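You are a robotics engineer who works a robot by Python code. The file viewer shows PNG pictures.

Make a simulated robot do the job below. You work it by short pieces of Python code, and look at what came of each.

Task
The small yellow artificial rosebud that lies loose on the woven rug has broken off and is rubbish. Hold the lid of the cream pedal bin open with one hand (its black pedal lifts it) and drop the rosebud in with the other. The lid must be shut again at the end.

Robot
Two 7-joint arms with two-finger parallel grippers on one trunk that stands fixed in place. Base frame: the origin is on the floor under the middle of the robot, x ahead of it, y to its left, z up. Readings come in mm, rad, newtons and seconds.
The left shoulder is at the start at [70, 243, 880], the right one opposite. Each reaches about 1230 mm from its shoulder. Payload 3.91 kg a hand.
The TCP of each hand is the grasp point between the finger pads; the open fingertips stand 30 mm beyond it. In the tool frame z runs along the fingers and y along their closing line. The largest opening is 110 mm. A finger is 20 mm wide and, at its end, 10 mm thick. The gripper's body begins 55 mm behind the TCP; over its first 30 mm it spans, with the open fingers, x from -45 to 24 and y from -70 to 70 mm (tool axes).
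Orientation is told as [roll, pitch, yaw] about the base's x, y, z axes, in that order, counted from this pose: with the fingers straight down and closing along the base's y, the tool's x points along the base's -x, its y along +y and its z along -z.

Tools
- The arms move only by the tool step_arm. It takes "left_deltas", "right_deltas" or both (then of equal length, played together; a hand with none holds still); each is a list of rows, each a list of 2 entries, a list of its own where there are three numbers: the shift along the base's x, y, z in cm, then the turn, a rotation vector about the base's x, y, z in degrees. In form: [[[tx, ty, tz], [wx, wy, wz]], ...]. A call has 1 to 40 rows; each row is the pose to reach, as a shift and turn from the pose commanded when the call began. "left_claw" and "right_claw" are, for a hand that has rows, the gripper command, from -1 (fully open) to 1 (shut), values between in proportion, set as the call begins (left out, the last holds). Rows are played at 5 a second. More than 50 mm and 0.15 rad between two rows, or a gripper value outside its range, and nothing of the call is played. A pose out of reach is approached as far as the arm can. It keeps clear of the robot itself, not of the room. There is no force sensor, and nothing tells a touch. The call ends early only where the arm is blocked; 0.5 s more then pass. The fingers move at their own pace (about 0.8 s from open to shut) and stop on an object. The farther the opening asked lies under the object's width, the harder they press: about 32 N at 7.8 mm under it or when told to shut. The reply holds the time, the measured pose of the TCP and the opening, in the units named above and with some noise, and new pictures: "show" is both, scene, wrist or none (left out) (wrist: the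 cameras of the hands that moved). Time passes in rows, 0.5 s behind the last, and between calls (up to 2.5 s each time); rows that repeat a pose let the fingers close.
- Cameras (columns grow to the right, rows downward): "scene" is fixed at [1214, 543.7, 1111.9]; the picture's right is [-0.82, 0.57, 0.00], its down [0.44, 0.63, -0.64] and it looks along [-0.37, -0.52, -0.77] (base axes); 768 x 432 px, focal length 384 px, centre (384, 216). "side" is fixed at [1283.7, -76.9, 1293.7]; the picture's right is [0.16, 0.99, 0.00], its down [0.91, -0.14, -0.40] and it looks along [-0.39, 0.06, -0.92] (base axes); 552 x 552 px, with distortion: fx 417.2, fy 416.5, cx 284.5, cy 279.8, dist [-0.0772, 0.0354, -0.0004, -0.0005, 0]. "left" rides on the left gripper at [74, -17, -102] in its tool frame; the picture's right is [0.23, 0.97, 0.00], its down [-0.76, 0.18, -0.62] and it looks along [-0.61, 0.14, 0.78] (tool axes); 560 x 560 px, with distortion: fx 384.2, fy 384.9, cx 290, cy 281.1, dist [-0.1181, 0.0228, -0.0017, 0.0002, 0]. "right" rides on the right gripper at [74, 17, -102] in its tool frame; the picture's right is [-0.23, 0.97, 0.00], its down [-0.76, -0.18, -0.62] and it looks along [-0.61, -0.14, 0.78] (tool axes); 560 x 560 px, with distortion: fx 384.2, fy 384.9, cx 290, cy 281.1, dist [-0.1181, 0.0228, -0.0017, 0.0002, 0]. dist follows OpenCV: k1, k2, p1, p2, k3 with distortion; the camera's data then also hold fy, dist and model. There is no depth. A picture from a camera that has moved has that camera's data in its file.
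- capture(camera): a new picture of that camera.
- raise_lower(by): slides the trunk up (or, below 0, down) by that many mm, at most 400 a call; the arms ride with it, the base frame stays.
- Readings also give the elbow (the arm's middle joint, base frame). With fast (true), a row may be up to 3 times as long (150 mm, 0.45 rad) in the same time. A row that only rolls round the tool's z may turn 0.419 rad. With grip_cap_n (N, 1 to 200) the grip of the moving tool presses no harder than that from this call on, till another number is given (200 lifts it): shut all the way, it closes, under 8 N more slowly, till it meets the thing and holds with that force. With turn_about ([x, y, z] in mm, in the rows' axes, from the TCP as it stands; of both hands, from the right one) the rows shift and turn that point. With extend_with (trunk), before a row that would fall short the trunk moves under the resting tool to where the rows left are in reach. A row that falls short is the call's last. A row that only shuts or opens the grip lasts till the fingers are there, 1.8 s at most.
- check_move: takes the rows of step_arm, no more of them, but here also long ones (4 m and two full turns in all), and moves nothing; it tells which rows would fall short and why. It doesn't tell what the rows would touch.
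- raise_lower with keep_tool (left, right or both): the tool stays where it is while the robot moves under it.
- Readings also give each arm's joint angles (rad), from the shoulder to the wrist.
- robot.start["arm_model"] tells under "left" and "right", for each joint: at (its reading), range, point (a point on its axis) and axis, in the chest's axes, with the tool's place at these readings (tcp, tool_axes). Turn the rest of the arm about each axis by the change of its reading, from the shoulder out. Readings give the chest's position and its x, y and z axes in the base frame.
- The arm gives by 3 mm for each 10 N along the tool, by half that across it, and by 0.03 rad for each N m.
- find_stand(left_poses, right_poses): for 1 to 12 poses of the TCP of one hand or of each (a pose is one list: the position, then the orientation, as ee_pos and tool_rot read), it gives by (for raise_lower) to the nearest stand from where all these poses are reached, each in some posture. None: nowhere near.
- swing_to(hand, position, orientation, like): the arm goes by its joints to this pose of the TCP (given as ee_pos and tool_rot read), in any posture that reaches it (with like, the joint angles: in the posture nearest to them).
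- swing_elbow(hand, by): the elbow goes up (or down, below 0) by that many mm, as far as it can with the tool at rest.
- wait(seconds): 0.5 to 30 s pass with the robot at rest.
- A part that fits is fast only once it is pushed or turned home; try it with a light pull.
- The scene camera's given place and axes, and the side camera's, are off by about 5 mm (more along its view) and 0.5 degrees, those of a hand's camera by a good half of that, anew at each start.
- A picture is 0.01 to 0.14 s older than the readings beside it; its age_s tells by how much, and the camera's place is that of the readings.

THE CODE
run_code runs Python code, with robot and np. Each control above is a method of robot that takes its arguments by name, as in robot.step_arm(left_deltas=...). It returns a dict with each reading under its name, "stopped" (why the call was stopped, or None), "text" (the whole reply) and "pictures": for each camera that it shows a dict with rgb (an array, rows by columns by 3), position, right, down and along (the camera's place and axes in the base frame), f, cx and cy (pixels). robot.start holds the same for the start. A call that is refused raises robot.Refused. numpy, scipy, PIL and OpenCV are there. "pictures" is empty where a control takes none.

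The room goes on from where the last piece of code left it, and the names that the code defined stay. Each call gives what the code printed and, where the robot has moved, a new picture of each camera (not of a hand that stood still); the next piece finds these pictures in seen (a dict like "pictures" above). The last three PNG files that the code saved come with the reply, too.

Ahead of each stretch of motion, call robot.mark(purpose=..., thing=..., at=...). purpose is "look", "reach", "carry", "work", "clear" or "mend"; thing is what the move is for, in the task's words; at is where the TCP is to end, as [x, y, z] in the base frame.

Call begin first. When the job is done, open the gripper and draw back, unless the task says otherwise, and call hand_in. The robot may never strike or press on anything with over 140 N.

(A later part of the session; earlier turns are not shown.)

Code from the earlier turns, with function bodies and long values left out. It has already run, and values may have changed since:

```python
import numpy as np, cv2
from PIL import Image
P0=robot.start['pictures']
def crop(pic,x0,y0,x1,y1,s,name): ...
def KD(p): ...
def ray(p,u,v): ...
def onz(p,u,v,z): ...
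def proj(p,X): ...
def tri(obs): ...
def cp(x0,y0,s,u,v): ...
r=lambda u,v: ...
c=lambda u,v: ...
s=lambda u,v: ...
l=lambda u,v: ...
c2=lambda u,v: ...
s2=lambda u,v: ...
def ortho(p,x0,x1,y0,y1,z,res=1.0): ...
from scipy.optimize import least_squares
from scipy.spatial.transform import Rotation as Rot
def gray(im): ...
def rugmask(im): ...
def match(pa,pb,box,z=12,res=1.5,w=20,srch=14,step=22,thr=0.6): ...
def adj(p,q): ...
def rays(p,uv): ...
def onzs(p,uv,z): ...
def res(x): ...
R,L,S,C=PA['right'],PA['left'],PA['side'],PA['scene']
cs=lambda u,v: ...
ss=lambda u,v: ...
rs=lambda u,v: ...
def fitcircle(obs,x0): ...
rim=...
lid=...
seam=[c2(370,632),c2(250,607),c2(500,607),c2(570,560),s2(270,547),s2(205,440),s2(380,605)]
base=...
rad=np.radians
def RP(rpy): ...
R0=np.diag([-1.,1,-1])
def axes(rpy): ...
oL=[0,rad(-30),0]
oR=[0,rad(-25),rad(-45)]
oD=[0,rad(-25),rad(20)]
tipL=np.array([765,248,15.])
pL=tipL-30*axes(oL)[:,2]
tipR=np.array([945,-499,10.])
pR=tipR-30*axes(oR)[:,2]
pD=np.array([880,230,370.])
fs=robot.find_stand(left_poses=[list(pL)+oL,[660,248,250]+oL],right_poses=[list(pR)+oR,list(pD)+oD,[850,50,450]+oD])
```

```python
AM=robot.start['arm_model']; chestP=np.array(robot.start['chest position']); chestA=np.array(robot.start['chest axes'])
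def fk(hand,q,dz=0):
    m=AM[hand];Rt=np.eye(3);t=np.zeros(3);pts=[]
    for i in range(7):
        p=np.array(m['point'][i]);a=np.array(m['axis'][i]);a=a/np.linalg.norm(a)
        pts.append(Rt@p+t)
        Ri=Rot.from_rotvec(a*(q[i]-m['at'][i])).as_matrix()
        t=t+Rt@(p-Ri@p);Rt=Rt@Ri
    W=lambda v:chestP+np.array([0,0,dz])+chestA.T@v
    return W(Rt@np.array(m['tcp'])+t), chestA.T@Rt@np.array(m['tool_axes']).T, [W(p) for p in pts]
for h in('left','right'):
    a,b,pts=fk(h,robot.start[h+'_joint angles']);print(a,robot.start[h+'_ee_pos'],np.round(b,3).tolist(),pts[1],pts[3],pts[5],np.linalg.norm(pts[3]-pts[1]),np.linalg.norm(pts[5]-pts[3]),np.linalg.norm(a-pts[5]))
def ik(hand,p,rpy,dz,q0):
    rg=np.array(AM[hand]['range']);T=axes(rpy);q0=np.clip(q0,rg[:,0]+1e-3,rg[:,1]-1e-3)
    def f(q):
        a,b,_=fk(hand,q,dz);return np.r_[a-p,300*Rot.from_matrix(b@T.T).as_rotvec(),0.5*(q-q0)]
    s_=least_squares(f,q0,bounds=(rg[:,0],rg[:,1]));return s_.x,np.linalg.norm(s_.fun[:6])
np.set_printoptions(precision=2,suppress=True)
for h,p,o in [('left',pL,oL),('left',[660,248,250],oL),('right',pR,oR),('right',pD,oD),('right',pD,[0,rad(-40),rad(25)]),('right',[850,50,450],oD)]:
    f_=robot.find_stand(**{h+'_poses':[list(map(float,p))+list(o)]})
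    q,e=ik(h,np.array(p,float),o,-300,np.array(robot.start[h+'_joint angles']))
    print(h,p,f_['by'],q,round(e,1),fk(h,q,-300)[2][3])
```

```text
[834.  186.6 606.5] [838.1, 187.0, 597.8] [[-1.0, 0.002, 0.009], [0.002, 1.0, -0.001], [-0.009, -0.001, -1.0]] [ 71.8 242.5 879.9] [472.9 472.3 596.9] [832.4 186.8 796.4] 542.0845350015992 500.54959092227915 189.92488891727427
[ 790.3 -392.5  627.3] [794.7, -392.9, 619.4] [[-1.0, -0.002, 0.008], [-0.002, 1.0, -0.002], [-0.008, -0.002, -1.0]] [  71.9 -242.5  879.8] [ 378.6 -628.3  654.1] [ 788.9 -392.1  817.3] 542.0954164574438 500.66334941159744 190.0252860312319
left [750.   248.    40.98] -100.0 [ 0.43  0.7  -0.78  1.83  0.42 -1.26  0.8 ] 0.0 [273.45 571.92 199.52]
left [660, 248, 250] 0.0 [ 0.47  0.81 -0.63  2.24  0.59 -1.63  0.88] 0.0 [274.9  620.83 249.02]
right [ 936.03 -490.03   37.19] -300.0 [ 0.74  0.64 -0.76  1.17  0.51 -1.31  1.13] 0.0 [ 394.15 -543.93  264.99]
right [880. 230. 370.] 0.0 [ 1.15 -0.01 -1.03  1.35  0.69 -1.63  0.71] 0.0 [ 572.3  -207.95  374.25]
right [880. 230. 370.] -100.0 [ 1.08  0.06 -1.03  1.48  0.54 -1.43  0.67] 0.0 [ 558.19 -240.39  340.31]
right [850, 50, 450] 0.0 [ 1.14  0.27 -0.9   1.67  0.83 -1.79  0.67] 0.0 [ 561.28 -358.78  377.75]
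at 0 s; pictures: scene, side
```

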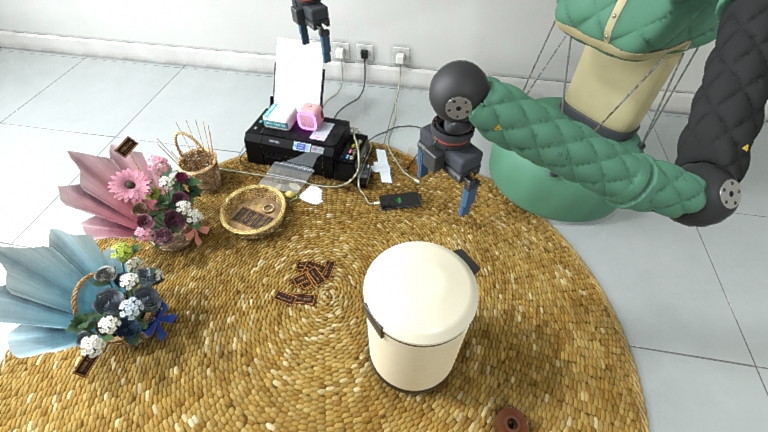

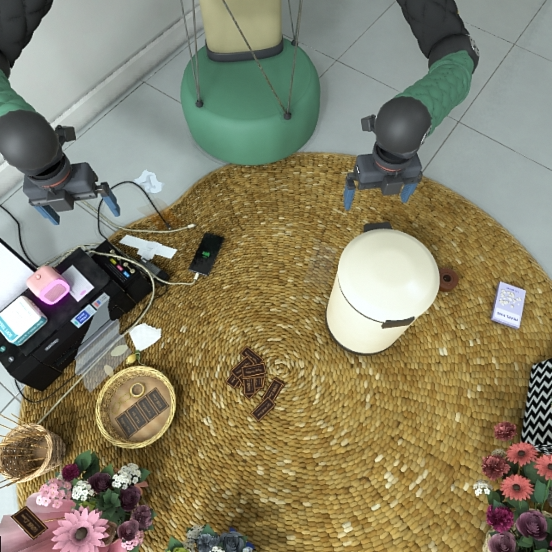

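```python
def ps(p,o): return [float(v) for v in p]+[float(v) for v in o]
oD2=[0,rad(-40),rad(25)]
oR2=[0,rad(-30),rad(-45)]; pR2=tipR-30*axes(oR2)[:,2]
tests={'pL+pR':([ps(pL,oL)],[ps(pR,oR)]),
'hoverL+pR':([ps([660,248,250],oL)],[ps(pR,oR)]),
'hoverL2+pR':([ps([700,248,200],oL)],[ps(pR,oR)]),
'pL+pR+pD':([ps(pL,oL)],[ps(pR,oR),ps(pD,oD)]),
'pL+pR+pD2':([ps(pL,oL)],[ps(pR,oR),ps(pD,oD2)]),
'pL+pR2+pD2':([ps(pL,oL)],[ps(pR2,oR2),ps(pD,oD2)]),
'pL+pR+mid':([ps(pL,oL)],[ps(pR,oR),ps([850,50,450],oD)]),
'pL+pR+mid2':([ps(pL,oL)],[ps(pR,oR),ps([860,50,440],oD2)]),
'pL+pD':([ps(pL,oL)],[ps(pD,oD)]),
}
for k,(a,b) in tests.items(): print(k,robot.find_stand(left_poses=a,right_poses=b)['by'])
```

```text
pL+pR -300.0
hoverL+pR -300.0
hoverL2+pR -300.0
pL+pR+pD None
pL+pR+pD2 None
pL+pR2+pD2 None
pL+pR+mid -300.0
pL+pR+mid2 -300.0
pL+pD 0.0
at 0 s; pictures: scene, side
```

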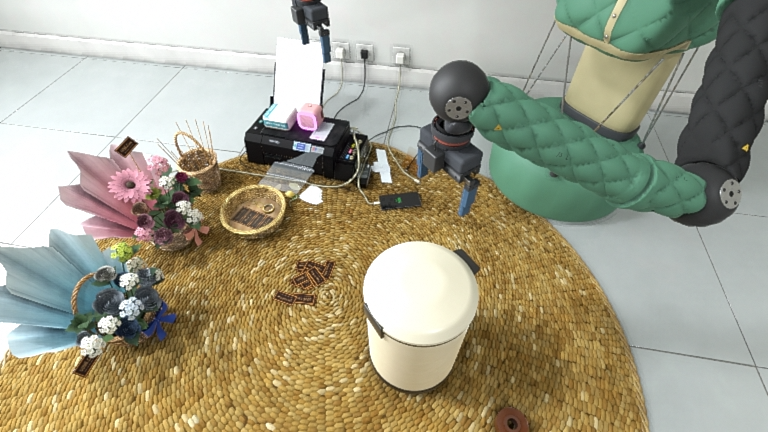

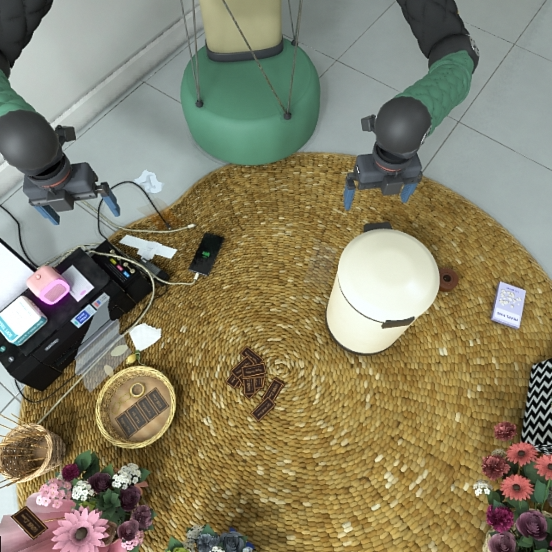

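```python
for p in ([880,230,370],[880,200,400],[870,190,380],[900,240,420],[860,100,400],[900,240,600]):
    for o in ([0,rad(-25),rad(20)],[0,rad(-40),rad(45)],[0,rad(-55),rad(40)],[0,rad(-30),0]):
        print(p,np.degrees(o),robot.find_stand(right_poses=[ps(pR,oR),ps(p,o)])['by'],robot.find_stand(right_poses=[ps(p,o)])['by'])
```

```text
[880, 230, 370] [  0. -25.  20.] None 0.0
[880, 230, 370] [  0. -40.  45.] None 0.0
[880, 230, 370] [  0. -55.  40.] None -100.0
[880, 230, 370] [  0. -30.   0.] None 0.0
[880, 200, 400] [  0. -25.  20.] None 100.0
[880, 200, 400] [  0. -40.  45.] None 0.0
[880, 200, 400] [  0. -55.  40.] None -100.0
[880, 200, 400] [  0. -30.   0.] None 0.0
[870, 190, 380] [  0. -25.  20.] None 0.0
[870, 190, 380] [  0. -40.  45.] None 0.0
[870, 190, 380] [  0. -55.  40.] -200.0 -100.0
[870, 190, 380] [  0. -30.   0.] None 0.0
[900, 240, 420] [  0. -25.  20.] None 100.0
[900, 240, 420] [  0. -40.  45.] None 100.0
[900, 240, 420] [  0. -55.  40.] None 0.0
[900, 240, 420] [  0. -30.   0.] None 100.0
[860, 100, 400] [  0. -25.  20.] -200.0 0.0
[860, 100, 400] [  0. -40.  45.] -300.0 0.0
[860, 100, 400] [  0. -55.  40.] -300.0 0.0
[860, 100, 400] [  0. -30.   0.] -200.0 0.0
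[900, 240, 600] [  0. -25.  20.] -300.0 -200.0
[900, 240, 600] [  0. -40.  45.] -300.0 -200.0
[900, 240, 600] [  0. -55.  40.] -300.0 -300.0
[900, 240, 600] [  0. -30.   0.] -300.0 -200.0
at 0 s; pictures: scene, side
```

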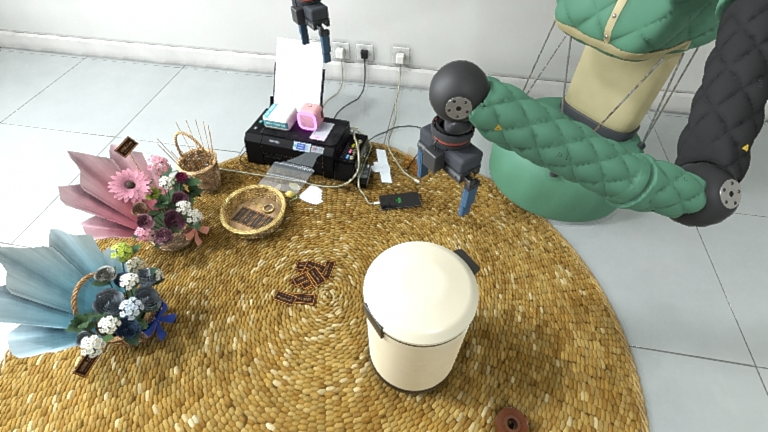

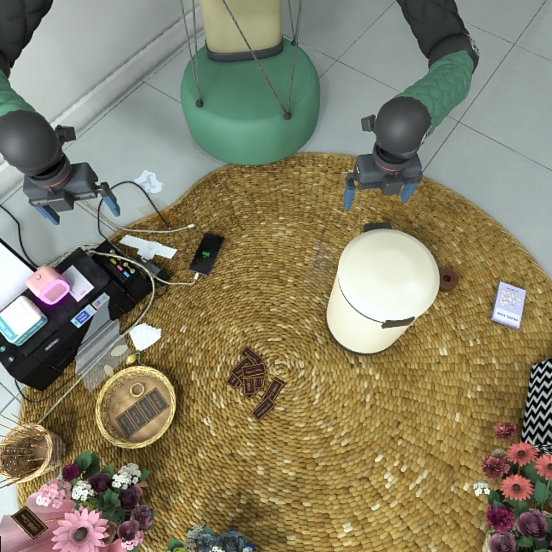

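```python
from scipy.spatial.transform import Slerp
from scipy.interpolate import CubicSpline, PchipInterpolator
CMD={h:[np.array(robot.start[h+'_ee_pos'],float),RP(robot.start[h+'_tool_rot'])] for h in('left','right')}
def path(h,wps,n,ease=True,lead=0,tail=0):
    p0,r0=CMD[h]
    P=np.array([p0]+[np.array(w[0],float) for w in wps])
    V=np.array([np.zeros(3)]+[(RP(w[1])*r0.inv()).as_rotvec() for w in wps])
    d=np.r_[0,np.cumsum(np.maximum(np.linalg.norm(np.diff(P,axis=0),axis=1),333*np.linalg.norm(np.diff(V,axis=0),axis=1))+1e-6)];d/=d[-1]
    t=np.arange(1,n+1)/n
    if ease: t=0.25*t+0.75*(3*t**2-2*t**3)
    if len(P)>2: Pp=PchipInterpolator(d,P)(t);Vv=PchipInterpolator(d,V)(t)
    else: Pp=P[0]+t[:,None]*(P[1]-P[0]);Vv=t[:,None]*V[1]
    rows=[[((p-p0)/10).tolist(),np.degrees(v).tolist()] for p,v in zip(Pp,Vv)]
    return [[[0,0,0],[0,0,0]]]*lead+rows+[rows[-1]]*tail
def maxstep(rows):
    p=np.array([[0,0,0]]+[r_[0] for r_ in rows])*10;v=Rot.from_rotvec(np.radians([[0,0,0]]+[r_[1] for r_ in rows]))
    return np.linalg.norm(np.diff(p,axis=0),axis=1).max(),max((v[i+1]*v[i].inv()).magnitude() for i in range(len(rows)))
def rep(o):
    print('t',o['t'],'stopped',o['stopped'],'chest',o['chest position'])
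    for h in('left','right'):
        print(h,o[h+'_ee_pos'],np.degrees(o[h+'_tool_rot']),'open',o[h+'_opening'],'elbow',o[h+'_elbow'],'err',np.array(o[h+'_ee_pos'])-CMD[h][0],'q',o[h+'_joint angles'])
def go(left=None,right=None,**kw):
    global last
    a={}
    if left: a['left_deltas']=left
    if right: a['right_deltas']=right
    last=robot.step_arm(**a,**kw)
    for h,rows in(('left',left),('right',right)):
        if rows: CMD[h]=[CMD[h][0]+10*np.array(rows[-1][0]),Rot.from_rotvec(np.radians(rows[-1][1]))*CMD[h][1]]
    rep(last);return last
claw=lambda w:1-2*w/110
hR=pR-190*axes(oR)[:,2]
lr=path('left',[([675,248,475],oL)],10); rr=path('right',[(hR+[0,0,250],oR)],10)
print(maxstep(lr),maxstep(rr),hR)
ck=robot.check_move(left_deltas=lr,right_deltas=rr);print(ck['text'])
```

```text
(np.float64(28.97867690561456), 0.07175361825297752) (np.float64(25.21773841049764), 0.12144663177691589) [ 879.26 -433.26  209.39]
every row is in reach
at 0 s; pictures: scene, side
```

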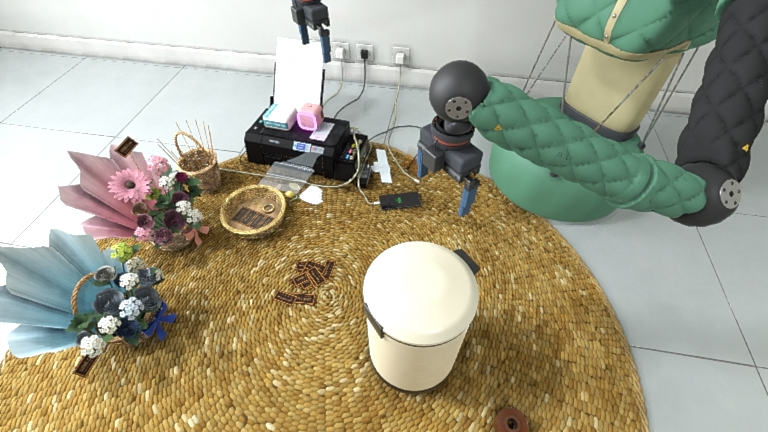

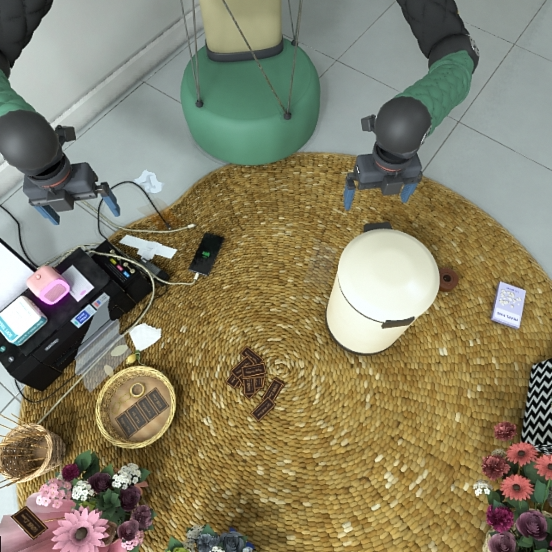

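```python
robot.mark(purpose="reach",thing="yellow rosebud (left hand toward the bin's pedal)",at=[float(v) for v in pR])
o=go(lr,rr,left_claw=1,right_claw=claw(52),show='both')
P1=o['pictures']
```

```text
t 3.2 stopped None chest [7.3, -0.9, 879.1]
left [675.7, 246.8, 477.0] [ -0.17 -30.31   0.11] open 0.0 elbow [280.7, 649.2, 591.4] err [ 0.7 -1.2  2. ] q [0.564, 0.901, -0.881, 2.161, 0.552, -1.424, 1.004]
right [878.5, -433.5, 461.7] [ -0.11 -25.27 -44.69] open 52.3 elbow [372.6, -602.1, 607.4] err [-0.76 -0.24  2.31] q [0.771, 0.775, -0.813, 1.55, 0.597, -1.55, 1.293]
at 3 s; pictures: scene, right, left, side
```

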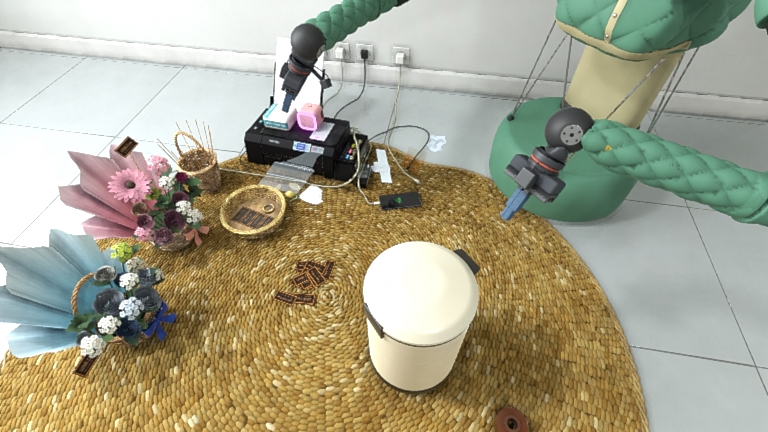

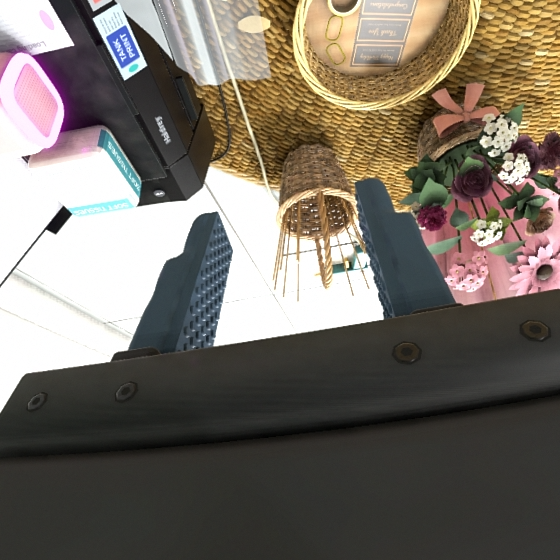

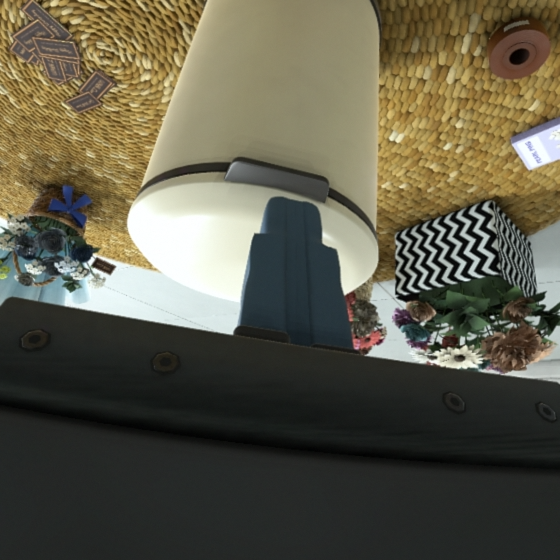

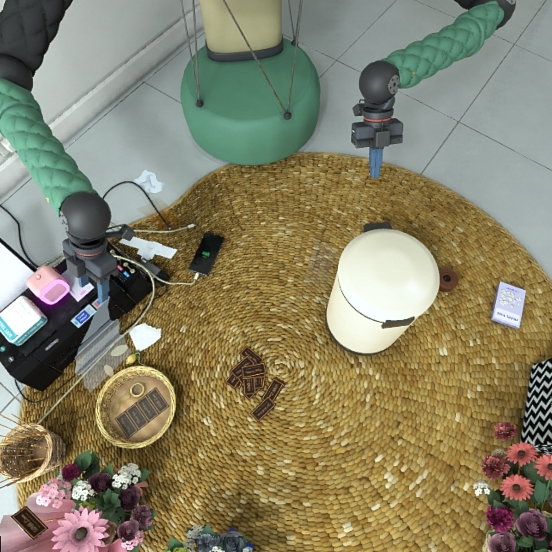

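```python
z0=last['chest position'][2]
o=robot.raise_lower(by=-250)
for h in CMD: CMD[h][0]=CMD[h][0]+[0,0,-250]
rep(o);last=o
P2={k:robot.capture(camera=k)['pictures'][k] for k in('left','right','side','scene')}
```

```text
t 6.9 stopped None chest [5.0, 0.9, 632.2]
left [675.6, 246.5, 227.6] [ -0.17 -30.31   0.11] open 0.0 elbow [282.1, 647.8, 339.8] err [ 0.6 -1.5  2.6] q [0.562, 0.899, -0.88, 2.155, 0.552, -1.422, 1.0]
right [879.6, -433.5, 210.6] [ -0.11 -25.1  -44.58] open 52.3 elbow [372.7, -599.3, 360.6] err [ 0.34 -0.24  1.21] q [0.775, 0.771, -0.819, 1.541, 0.597, -1.546, 1.293]
at 7 s; pictures: scene, right, left, side
```

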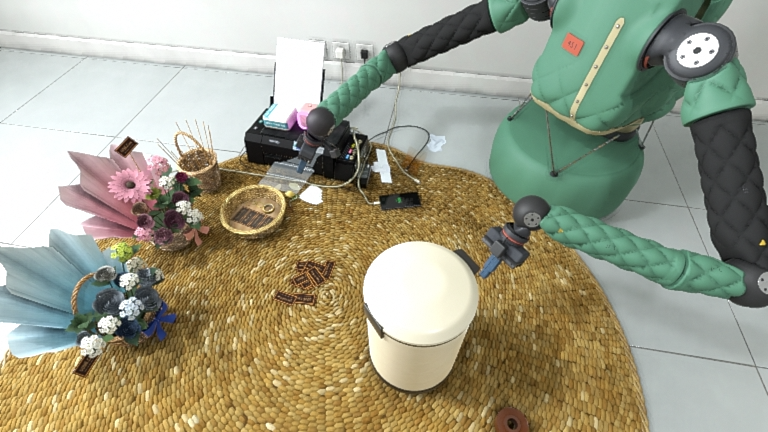

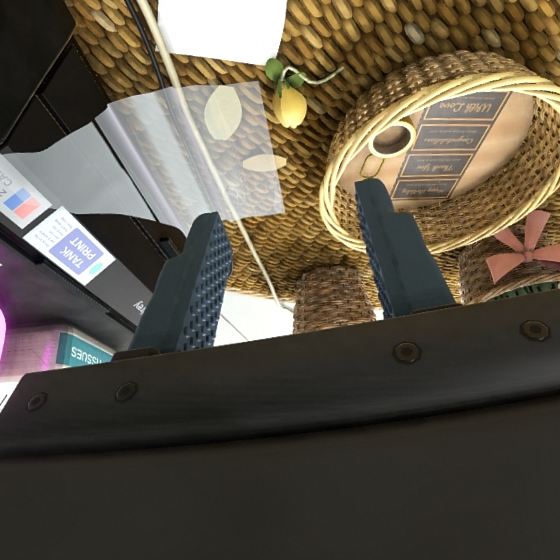

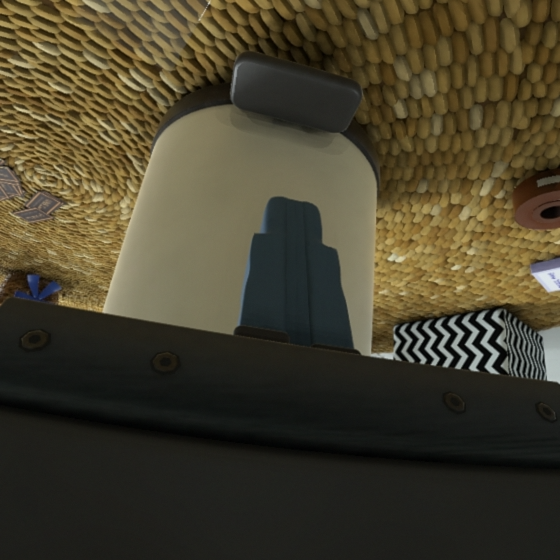

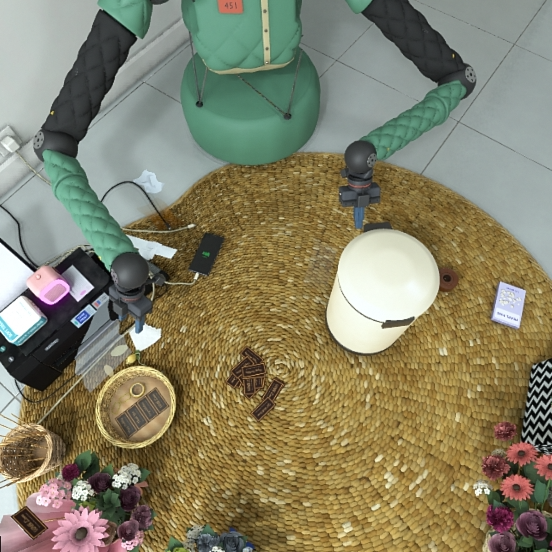

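```python
PICS={'side':P0['side'],'scene':P0['scene'],'L0':P0['left'],'R0':P0['right'],'L1':P1['left'],'R1':P1['right'],'L2':P2['left'],'R2':P2['right']}
def camR(p): return np.stack([p['right'],p['down'],p['along']],1)
def adjc(p,q):  # correction in the camera's own frame
    p=dict(p);A=camR(p);B=A@Rot.from_rotvec(np.radians(q[3:6])).as_matrix()
    p['position']=np.array(p['position'])+A@q[:3];p['right'],p['down'],p['along']=B.T
    return p
MM={}
def addmatches(keys):
    allk=list(PICS)
    for b in keys:
        for a in allk[:allk.index(b)]:
            m=match(PICS[a],PICS[b],(550,1400,-750,750),z=6,thr=0.65)
            if len(m)>=4: MM[a,b]=(np.array([q[0] for q in m]),np.array([q[1] for q in m]))
addmatches(list(PICS)[1:])
print({k:len(v[0]) for k,v in MM.items()})
def solve():
    ks=list(PICS);hk=[k for k in ks if k[0] in 'LR']
    def build(x):
        out={}
        for k in ks:
            g={'side':0,'scene':1}.get(k,2 if k[0]=='L' else 3)
            q=x[6*g:6*g+6].copy()
            if k in hk: i=hk.index(k);q=q+x[25+6*i:31+6*i]
            out[k]=adjc(PICS[k],q)
        return out
    def f(x):
        P=build(x);out=[]
        for (a,b),(ua,ub) in MM.items():
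            w=min(1,np.sqrt(40/len(ua)))
            out.append(w*((onzs(P[a],ua,x[24])-onzs(P[b],ub,x[24]))[:,:2]/1.0).ravel())
        for g in range(4):
            k=1 if g<2 else 0.55
            out.append(x[6*g:6*g+3]/(4*k));out.append(x[6*g+3:6*g+6]/(0.35*k))
        e=x[25:].reshape(-1,6);out.append((e[:,:3]/0.6).ravel());out.append((e[:,3:]/0.1).ravel())
        return np.concatenate(out)
    x0=np.zeros(25+6*len(hk));x0[24]=6
    s_=least_squares(f,x0,loss='soft_l1')
    cov=np.linalg.inv(s_.jac.T@s_.jac)
    print(s_.x[:24].reshape(4,6),'rug z',s_.x[24],'+-',np.sqrt(cov[24,24]),np.median(abs(s_.fun)));print(s_.x[25:].reshape(-1,6))
    return build(s_.x),s_.x
Q,XS=solve()
crop(P2['right'],230,30,370,170,7,'a.png')
crop(P2['left'],200,20,400,170,5,'b.png')
```

```text
{('side', 'scene'): 289, ('side', 'L0'): 126, ('scene', 'L0'): 95, ('side', 'R0'): 164, ('scene', 'R0'): 133, ('L0', 'R0'): 67, ('side', 'L1'): 125, ('scene', 'L1'): 72, ('L0', 'L1'): 41, ('R0', 'L1'): 37, ('side', 'R1'): 17, ('scene', 'R1'): 8, ('R0', 'R1'): 49, ('side', 'L2'): 105, ('scene', 'L2'): 52, ('L0', 'L2'): 39, ('R0', 'L2'): 21, ('L1', 'L2'): 114, ('side', 'R2'): 4, ('R0', 'R2'): 9, ('R1', 'R2'): 7}
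[[-1.07  2.04  1.19 -0.17  0.29 -0.11]
 [-2.81 -6.76  3.41 -0.35 -0.17  0.08]
 [-0.4   1.73 -2.83  0.21  0.03  0.18]
 [ 0.26 -0.13 -4.01 -0.27 -0.13 -0.1 ]] rug z 7.0047071420176 +- 1.7414725989922342 0.17296626469740534
[[-0.19 -0.25  0.33 -0.04  0.01  0.03]
 [-0.18  0.42  0.06  0.01 -0.02  0.04]
 [-0.51 -0.13 -0.3   0.07  0.09  0.04]
 [ 0.21 -0.21 -0.03 -0.01 -0.03  0.04]
 [ 1.28  0.71 -0.15  0.02 -0.09 -0.03]
 [-0.01 -0.16 -0.19 -0.05  0.03 -0.44]]
at 7 s; pictures: a.png, b.png
```

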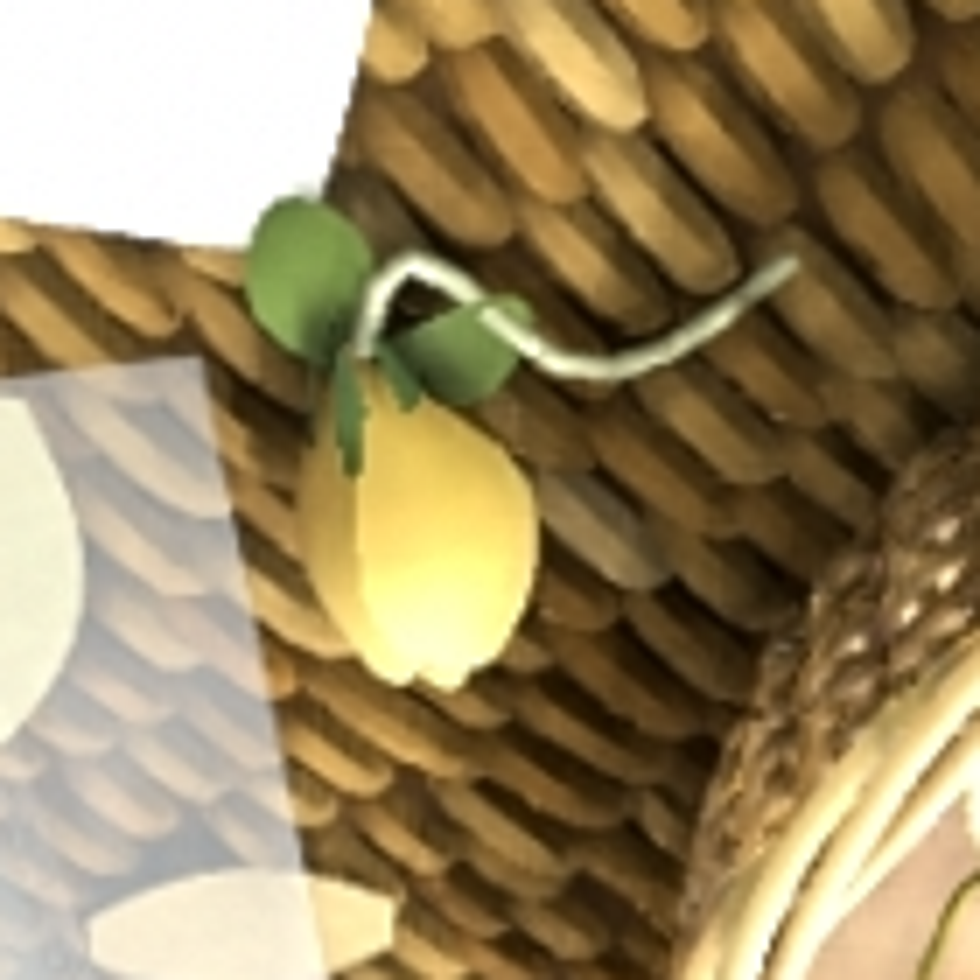

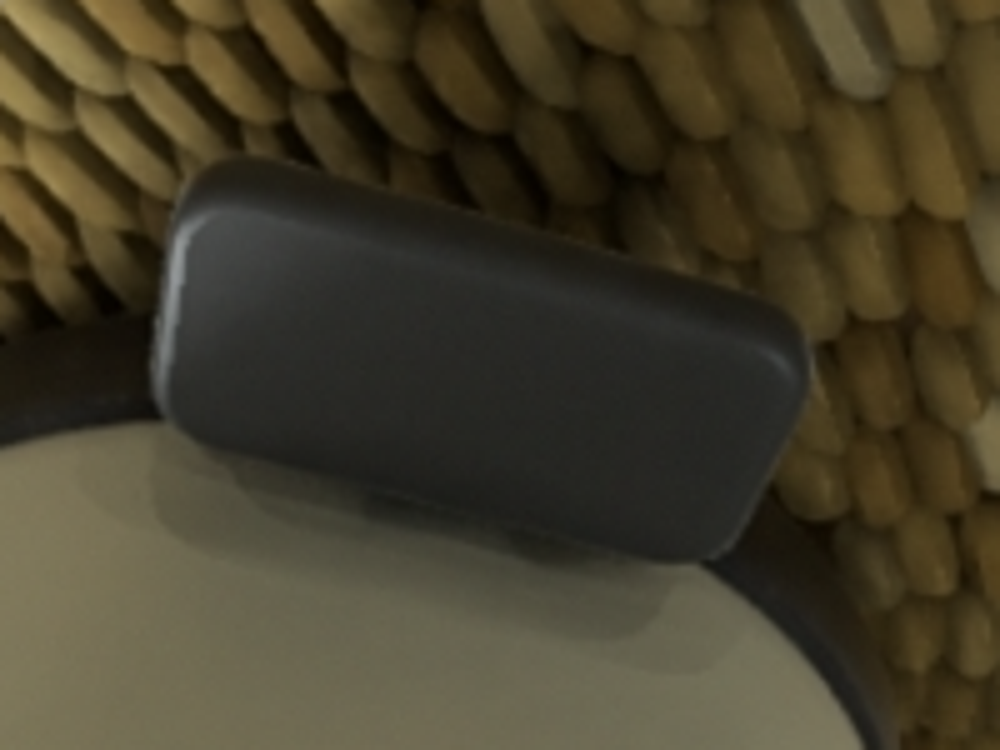

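```python
R,L,S,C=Q['R0'],Q['L0'],Q['side'],Q['scene']
r2=lambda u,v:(Q['R2'],*cp(230,30,7,u,v)); l2=lambda u,v:(Q['L2'],*cp(200,20,5,u,v))
np.set_printoptions(precision=1,suppress=True)
print('bud',tri([r(378,607),c(298,340),s(410,490),r2(420,540)]))
print('bud tip',tri([r(345,668),c(255,335),s(370,535),r2(435,680)]))
print('bud base',tri([r(418,535),c(350,360),s(462,440),r2(362,350)]))
print('stem end',tri([r(557,637),r2(795,262)]))
print('stem bend',tri([r(455,520),r2(410,260),s(495,432)]))
print('stem mid',tri([r(478,620),r2(600,372)]))
print('leaf1',tri([r(418,495),r2(305,275),s(475,415)]))
print('film corner',tri([r(350,493),c(370,340),s(425,420),r2(200,357)]))
for z in (20,23): print('bud sides',onz(*r2(298,530),z),onz(*r2(538,530),z))
print('film edge',onz(*r2(200,357),8),onz(*r2(325,975),8))
for z in (25,30,35,40,45,50):
    print(z,'L2',[onz(*l2(*q),z)[:2] for q in [(175,300),(775,470),(500,265),(450,515)]],'L0',[onz(*l(*q),z)[:2] for q in [(355,45),(612,70),(595,2),(420,108)]])
# fingertips in the hand pictures
for h,k in(('right','R2'),('left','L2')):
    p=np.array(last[h+'_ee_pos']);A=axes(last[h+'_tool_rot']);w=last[h+'_opening']/2
    im=np.array(PICS[k]['rgb']).astype(np.uint8).copy();im=cv2.resize(im,None,fx=3,fy=3,interpolation=cv2.INTER_CUBIC)
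    for sg in(-1,1):
        for x in(-10,10):
            for y in(w,w+10):
                u=proj(Q[k],p+A@[x,sg*y,30])[0];cv2.circle(im,tuple(int(round(3*v+1)) for v in u),3,(255,0,0),-1)
    Image.fromarray(im[450:1100,350:1400]).save(h+'.png')
```

```text
bud (array([ 939.9, -496.7,   25.6]), [0.5, 0.8, 0.3, 1.2])
bud tip (array([ 952.4, -509.9,   26.1]), [1.0, 0.6, 0.7, 0.9])
bud base (array([ 925.3, -482.8,   18.6]), [0.4, 1.4, 1.0, 0.8])
stem end (array([ 964.6, -455.4,    7. ]), [0.2, 0.2])
stem bend (array([ 923.6, -472. ,   18.3]), [0.7, 0.8, 0.5])
stem mid (array([ 952.7, -474.8,   11.9]), [1.0, 1.0])
leaf1 (array([ 916.1, -479.8,   15.2]), [0.7, 0.2, 0.5])
film corner (array([ 913.4, -497.7,    8.9]), [1.0, 0.5, 0.5, 0.5])
bud sides [ 929.9 -504.5   20. ] [ 953.5 -491.    20. ]
bud sides [ 928.5 -502.5   23. ] [ 951.9 -489.3   23. ]
film edge [ 914.1 -497.8    8. ] [ 978.  -574.7    8. ]
25 L2 [array([787.2, 200.3]), array([792.3, 304. ]), array([765.9, 249.7]), array([820.4, 252.6])] L0 [array([777.2, 203.1]), array([761.8, 300. ]), array([741.7, 286.5]), array([792.2, 232.6])]
30 L2 [array([782.7, 200.9]), array([787.7, 302.5]), array([761.9, 249.3]), array([815.3, 252.2])] L0 [array([777.1, 202.8]), array([761.8, 299.1]), array([741.9, 285.6]), array([792. , 232.1])]
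35 L2 [array([778.2, 201.5]), array([783.2, 301.1]), array([757.9, 249. ]), array([810.2, 251.8])] L0 [array([777. , 202.6]), array([761.8, 298.1]), array([742. , 284.7]), array([791.8, 231.7])]
40 L2 [array([773.8, 202. ]), array([778.6, 299.7]), array([753.8, 248.6]), array([805. , 251.3])] L0 [array([776.9, 202.3]), array([761.8, 297.1]), array([742.2, 283.9]), array([791.6, 231.2])]
45 L2 [array([769.3, 202.6]), array([774.1, 298.2]), array([749.8, 248.2]), array([799.9, 250.9])] L0 [array([776.8, 202.1]), array([761.8, 296.2]), array([742.4, 283. ]), array([791.4, 230.7])]
50 L2 [array([764.9, 203.2]), array([769.5, 296.8]), array([745.7, 247.8]), array([794.8, 250.4])] L0 [array([776.7, 201.8]), array([761.8, 295.2]), array([742.5, 282.1]), array([791.2, 230.3])]
at 7 s; pictures: right.png, left.png
```

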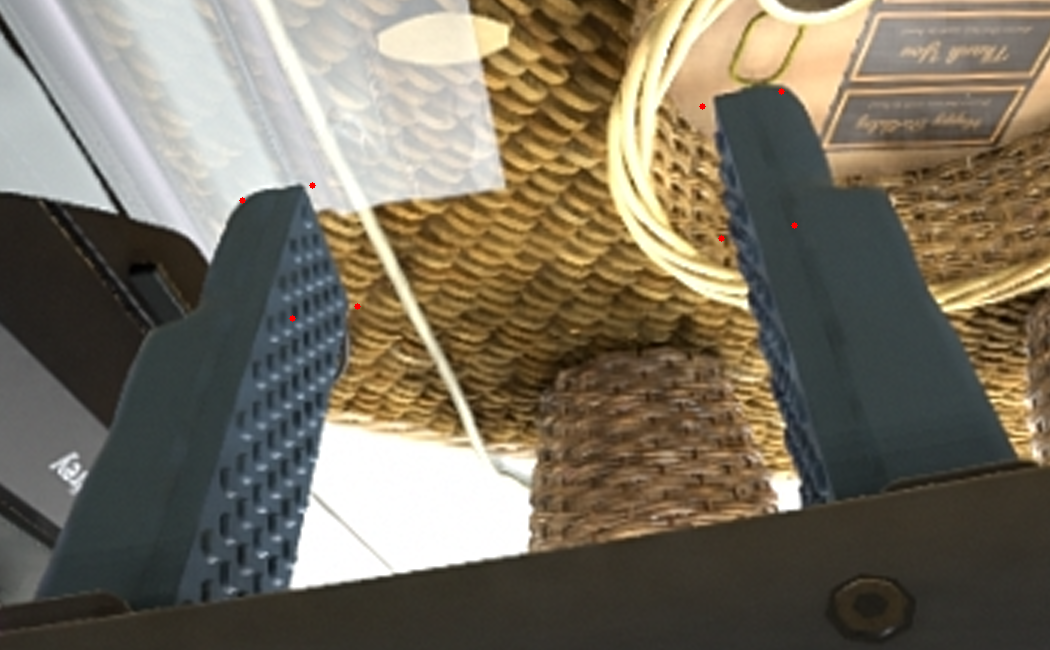

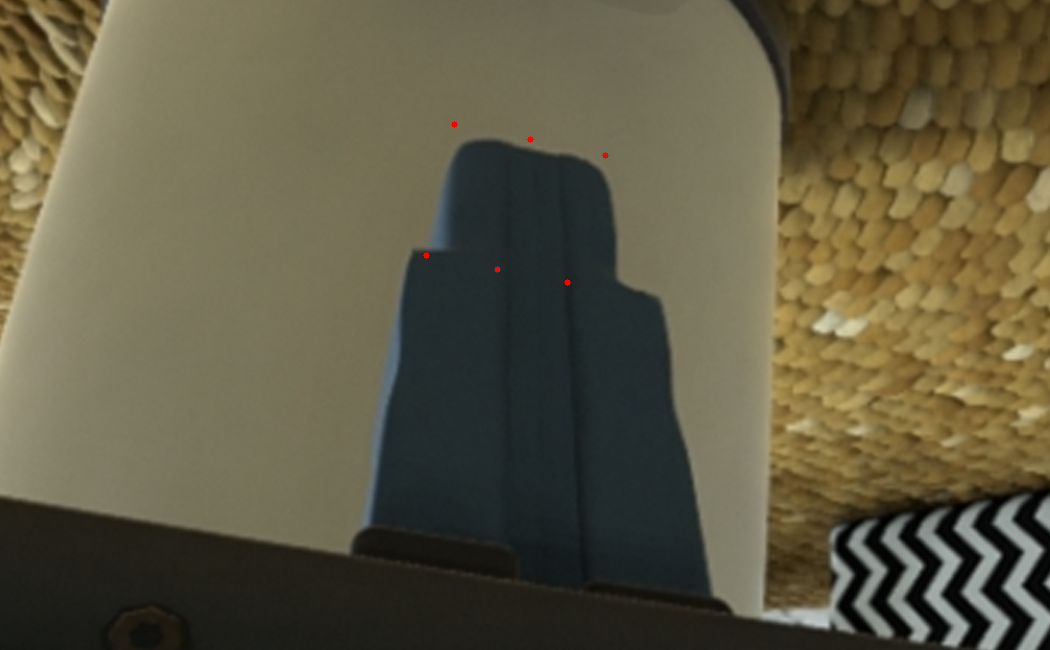

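```python
def grid(im,x0,y0,res,step=10):
    im=im.copy()
    for x in range(int(np.ceil(x0/step))*step,int(x0+im.shape[0]*res),step):
        i=int((x-x0)/res);im[i,::3]=(255,0,0);cv2.putText(im,str(x),(0,i),0,0.35,(0,255,255),1)
    for y in range(int(np.ceil(y0/step))*step,int(y0+im.shape[1]*res),step):
        j=int((y-y0)/res);im[::3,j]=(255,0,0);cv2.putText(im,str(y),(j,10),0,0.35,(0,255,255),1)
    return im
br=lambda im:(255*(im/255.)**0.55).astype(np.uint8)
Image.fromarray(np.vstack([grid(br(ortho(Q[k],725,815,185,315,52,0.2)),725,185,0.2) for k in('L0','L2')])).save('a.png')
Image.fromarray(np.hstack([grid(ortho(Q[k],900,1010,-540,-430,22,0.2),900,-540,0.2) for k in('R0','R2')])).save('b.png')
rimR2=[(Q['R2'],319,205),(Q['R2'],345,247),(Q['R2'],335,152),(Q['R2'],420,90),(Q['R2'],520,72)]
rim=[cs(78,855),cs(240,738),cs(345,815),cs(190,942),cs(130,780),cs(305,895),ss(385,990),ss(555,822),ss(704,975),ss(535,1153),rs(680,650),rs(855,500),rs(1032,660),rs(860,813)]
print(fitcircle(rim+rimR2,[1080,-480,70,110]))
for z in(9,12,15): print(z,[np.round((onz(*r2(*q),z)[:2]-[940,-497])@np.array([[.707,.707],[-.707,.707]]),1) for q in[(520,345),(560,365),(600,372),(660,355),(720,315),(795,262)]])
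```

```text
(array([1089.1, -472.2,   63.5,  116.9]), np.float64(4.427986016697403))
9 [array([-10.7,  15.6]), array([-7.1, 19.5]), array([-5.1, 23.8]), array([-5.5, 30.6]), array([-8.9, 37.8]), array([-13.5,  46.5])]
12 [array([-12.9,  15.7]), array([-9.3, 19.6]), array([-7.3, 23.7]), array([-7.8, 30.5]), array([-11.1,  37.6]), array([-15.6,  46.2])]
15 [array([-15. ,  15.7]), array([-11.5,  19.6]), array([-9.5, 23.7]), array([-10. ,  30.4]), array([-13.3,  37.4]), array([-17.7,  45.9])]
at 7 s; pictures: a.png, b.png
```

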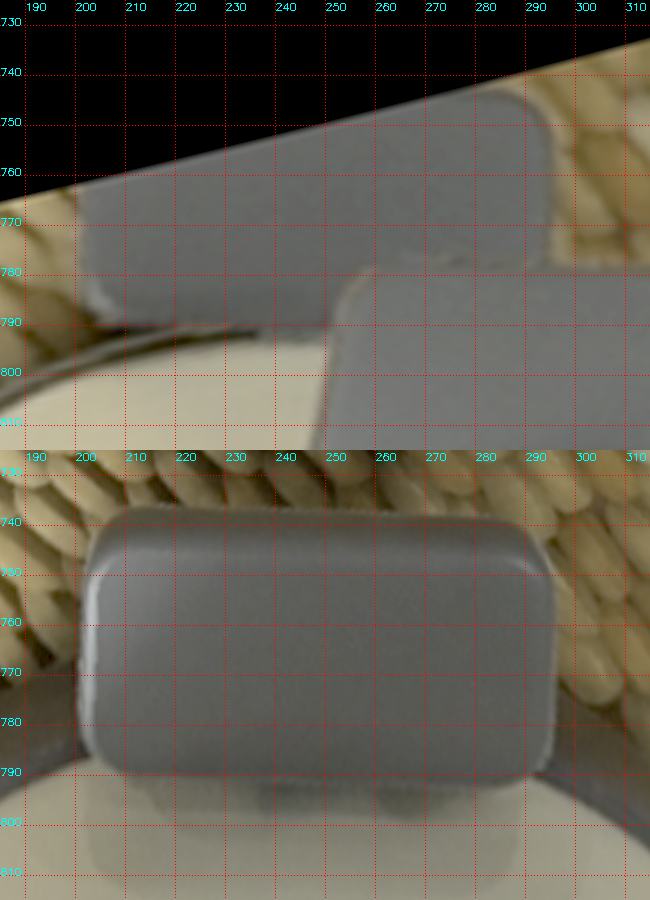

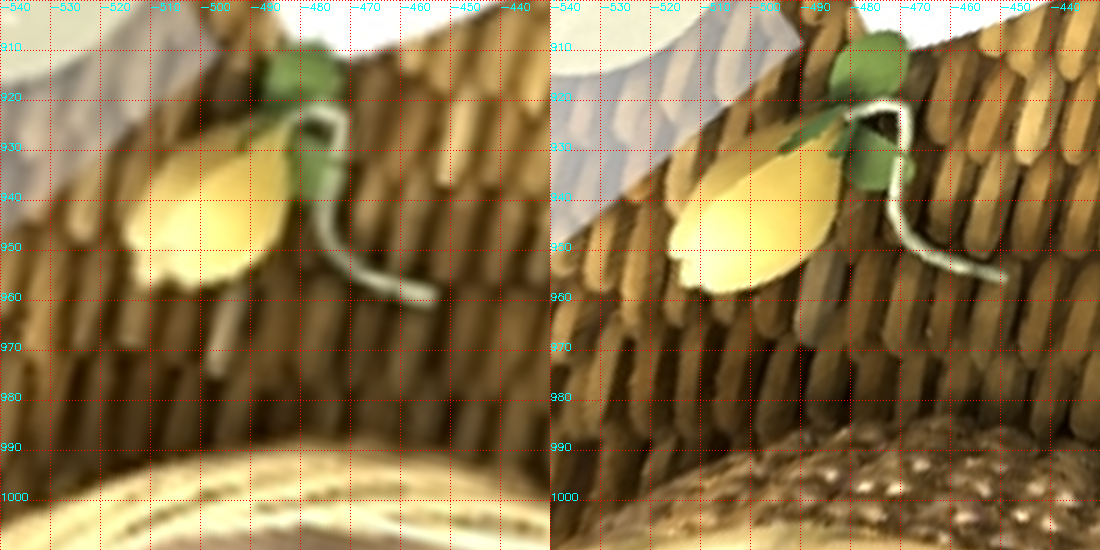

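```python
tipR=np.array([944.2,-500.7,17.]); pR=tipR-30*axes(oR)[:,2]
pLc=np.array([751.7,248.5,83.])
eL=np.array(last['left_ee_pos'])-CMD['left'][0]; eR=np.array(last['right_ee_pos'])-CMD['right'][0]
rr=path('right',[(pR-42*axes(oR)[:,2]-eR,oR)],7); lr=path('left',[(pLc+[0,0,20]-eL,oL)],7)
print(maxstep(lr),maxstep(rr),robot.check_move(left_deltas=lr,right_deltas=rr)['text'])
robot.mark(purpose="reach",thing="yellow rosebud (left hand to the bin's pedal)",at=[float(v) for v in pR])
o=go(lr,rr,right_claw=claw(42),show='both');P3=o['pictures']
```

```text
(np.float64(28.52187362709474), 1.0843498088245123e-17) (np.float64(27.91031223019258), 2.3825946898401783e-17) every row is in reach
t 8.7 stopped None chest [6.2, -1.2, 627.8]
left [750.1, 250.0, 101.4] [  0.  -30.2   0. ] open 0.0 elbow [300.0, 600.8, 297.3] err [-1.  0.  1.] q [0.546, 0.782, -0.935, 1.854, 0.473, -1.223, 0.915]
right [920.5, -479.3, 81.8] [ -0.1 -25.1 -44.6] open 42.6 elbow [386.0, -563.8, 325.6] err [-1.8 -0.4  0.8] q [0.75, 0.684, -0.846, 1.234, 0.548, -1.302, 1.204]
at 9 s; pictures: scene, right, left, side
```

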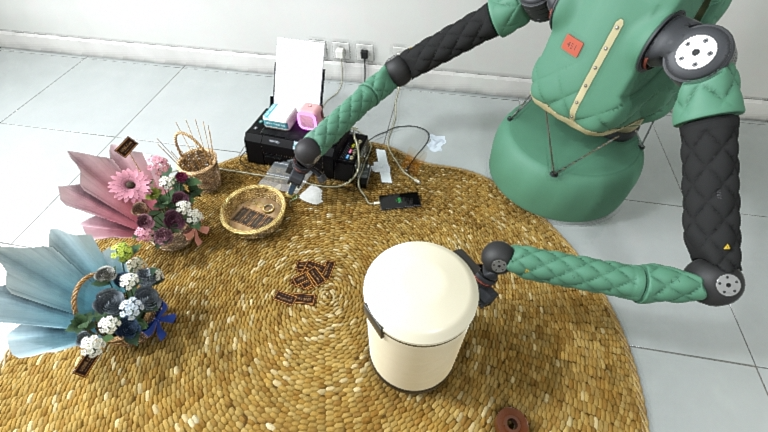

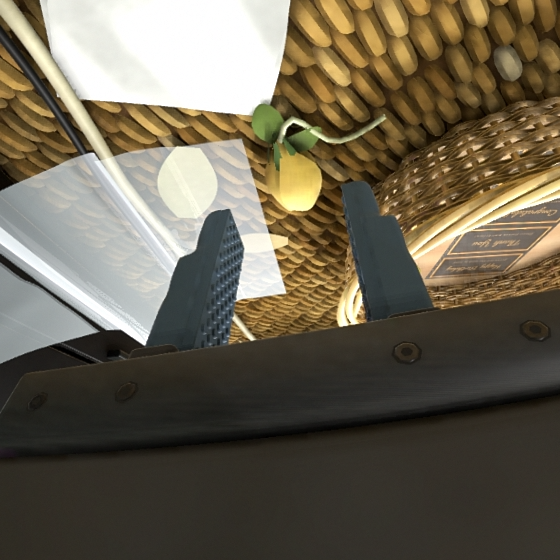

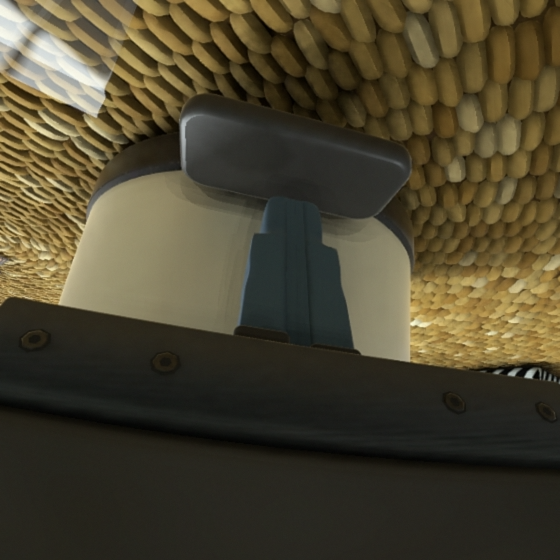

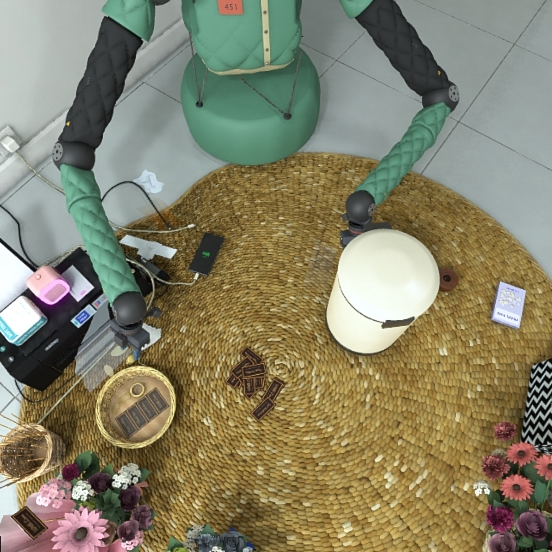

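```python
Q['R3']=adjc(P3['right'],XS[18:24]);Q['L3']=adjc(P3['left'],XS[12:18])
s_=5;x0,y0=220,80
im=cv2.resize(np.array(P3['right']['rgb']).astype(np.uint8)[y0:y0+170,x0:x0+190],None,fx=s_,fy=s_,interpolation=cv2.INTER_CUBIC)
def pt(X): u=proj(Q['R3'],X)[0];return (int((u[0]-x0+.5)*s_),int((u[1]-y0+.5)*s_))
A=axes(oR)
for sg in(-1,1):
    cv2.polylines(im,[np.array([pt(pR+A@[x,sg*y,30]) for x,y in[(-10,21),(10,21),(10,31),(-10,31)]])],True,(255,0,0),1)
cv2.circle(im,pt([941,-497.5,23]),4,(0,0,255),-1)
Image.fromarray(im).save('a.png')
Image.fromarray(np.vstack([grid(br(ortho(Q[k],725,815,185,315,52,0.2)),725,185,0.2) for k in('L3','L2')])).save('b.png')
```

```text
at 9 s; pictures: a.png, b.png
```

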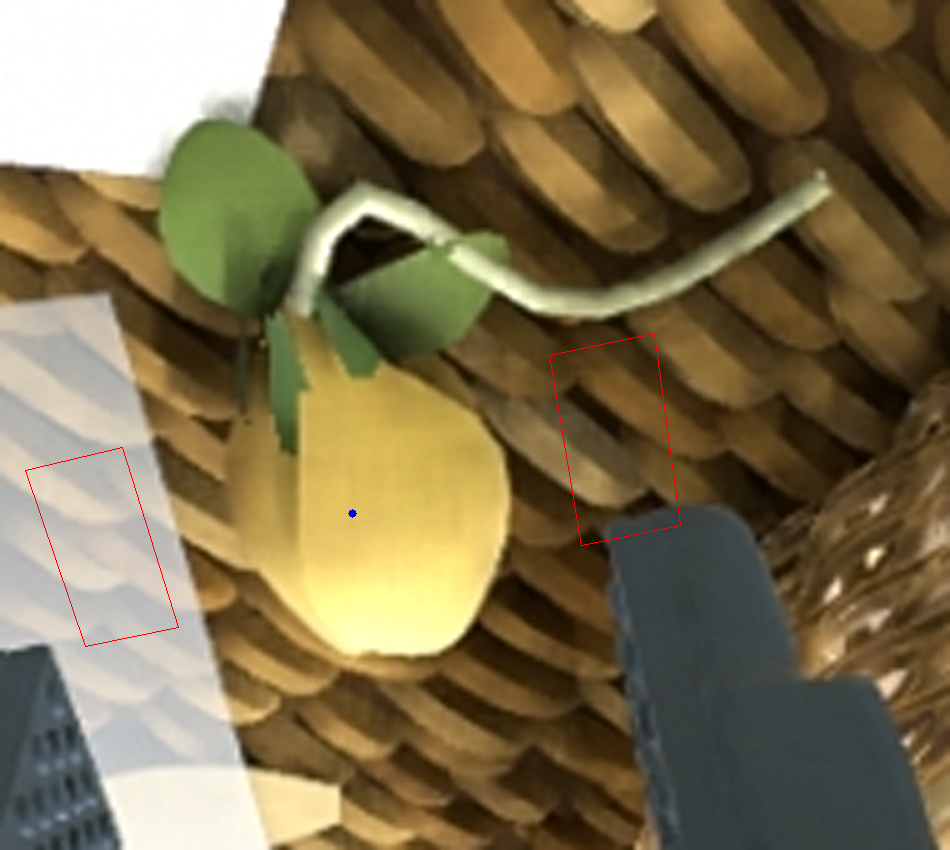

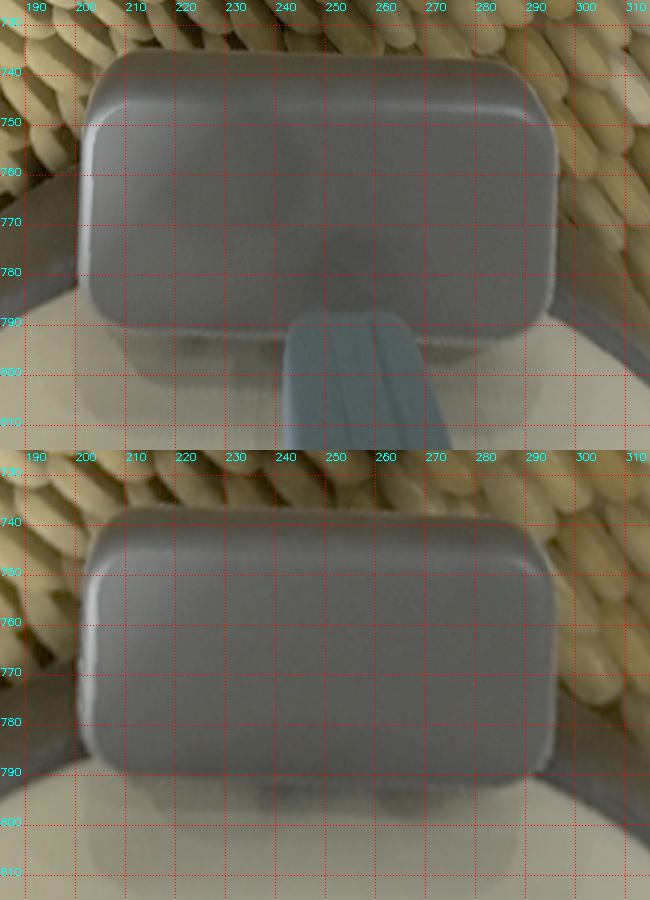

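```python
pR=pR+np.array([0.7,0.7,0])
eR=np.array(last['right_ee_pos'])-CMD['right'][0]
robot.mark(purpose="reach",thing="yellow rosebud",at=[float(v) for v in pR])
o=go(right=path('right',[(pR-0.8*eR,oR)],4),show='wrist');P4=o['pictures']
Image.fromarray(np.array(P4['right']['rgb']).astype(np.uint8)).crop((150,100,450,360)).resize((900,780),Image.BICUBIC).save('a.png')
ok=np.linalg.norm(np.array(o['right_ee_pos'])-pR)<3.5 and o['stopped'] is None
print(pR,ok)
if ok:
    o=go(right=[[[0,0,0],[0,0,0]]],right_claw=1,grip_cap_n=12,show='wrist')
```

```text
t 9.9 stopped None chest [6.2, -1.2, 627.8]
left [749.9, 250.1, 101.5] [  0.  -30.2   0.1] open 0.0 elbow [300.0, 600.8, 297.3] err [-1.2  0.1  1.1] q [0.546, 0.784, -0.935, 1.855, 0.471, -1.223, 0.916]
right [938.0, -492.0, 44.9] [ -0.1 -25.1 -44.6] open 42.6 elbow [398.3, -542.4, 319.1] err [ 0.6 -1.3  1.3] q [0.759, 0.635, -0.848, 1.105, 0.532, -1.222, 1.162]
[ 935.9 -491.    44.2] True
t 12.0 stopped None chest [6.2, -1.2, 627.7]
left [749.9, 250.2, 101.4] [  0.  -30.2   0.1] open 0.0 elbow [300.0, 600.8, 297.3] err [-1.2  0.2  1. ] q [0.546, 0.784, -0.935, 1.854, 0.471, -1.223, 0.916]
right [937.0, -491.1, 44.8] [ -0.1 -24.9 -45. ] open 22.0 elbow [395.9, -541.5, 319.0] err [-0.4 -0.4  1.2] q [0.757, 0.634, -0.845, 1.105, 0.534, -1.225, 1.166]
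at 12 s; pictures: scene, right, side, a.png
```

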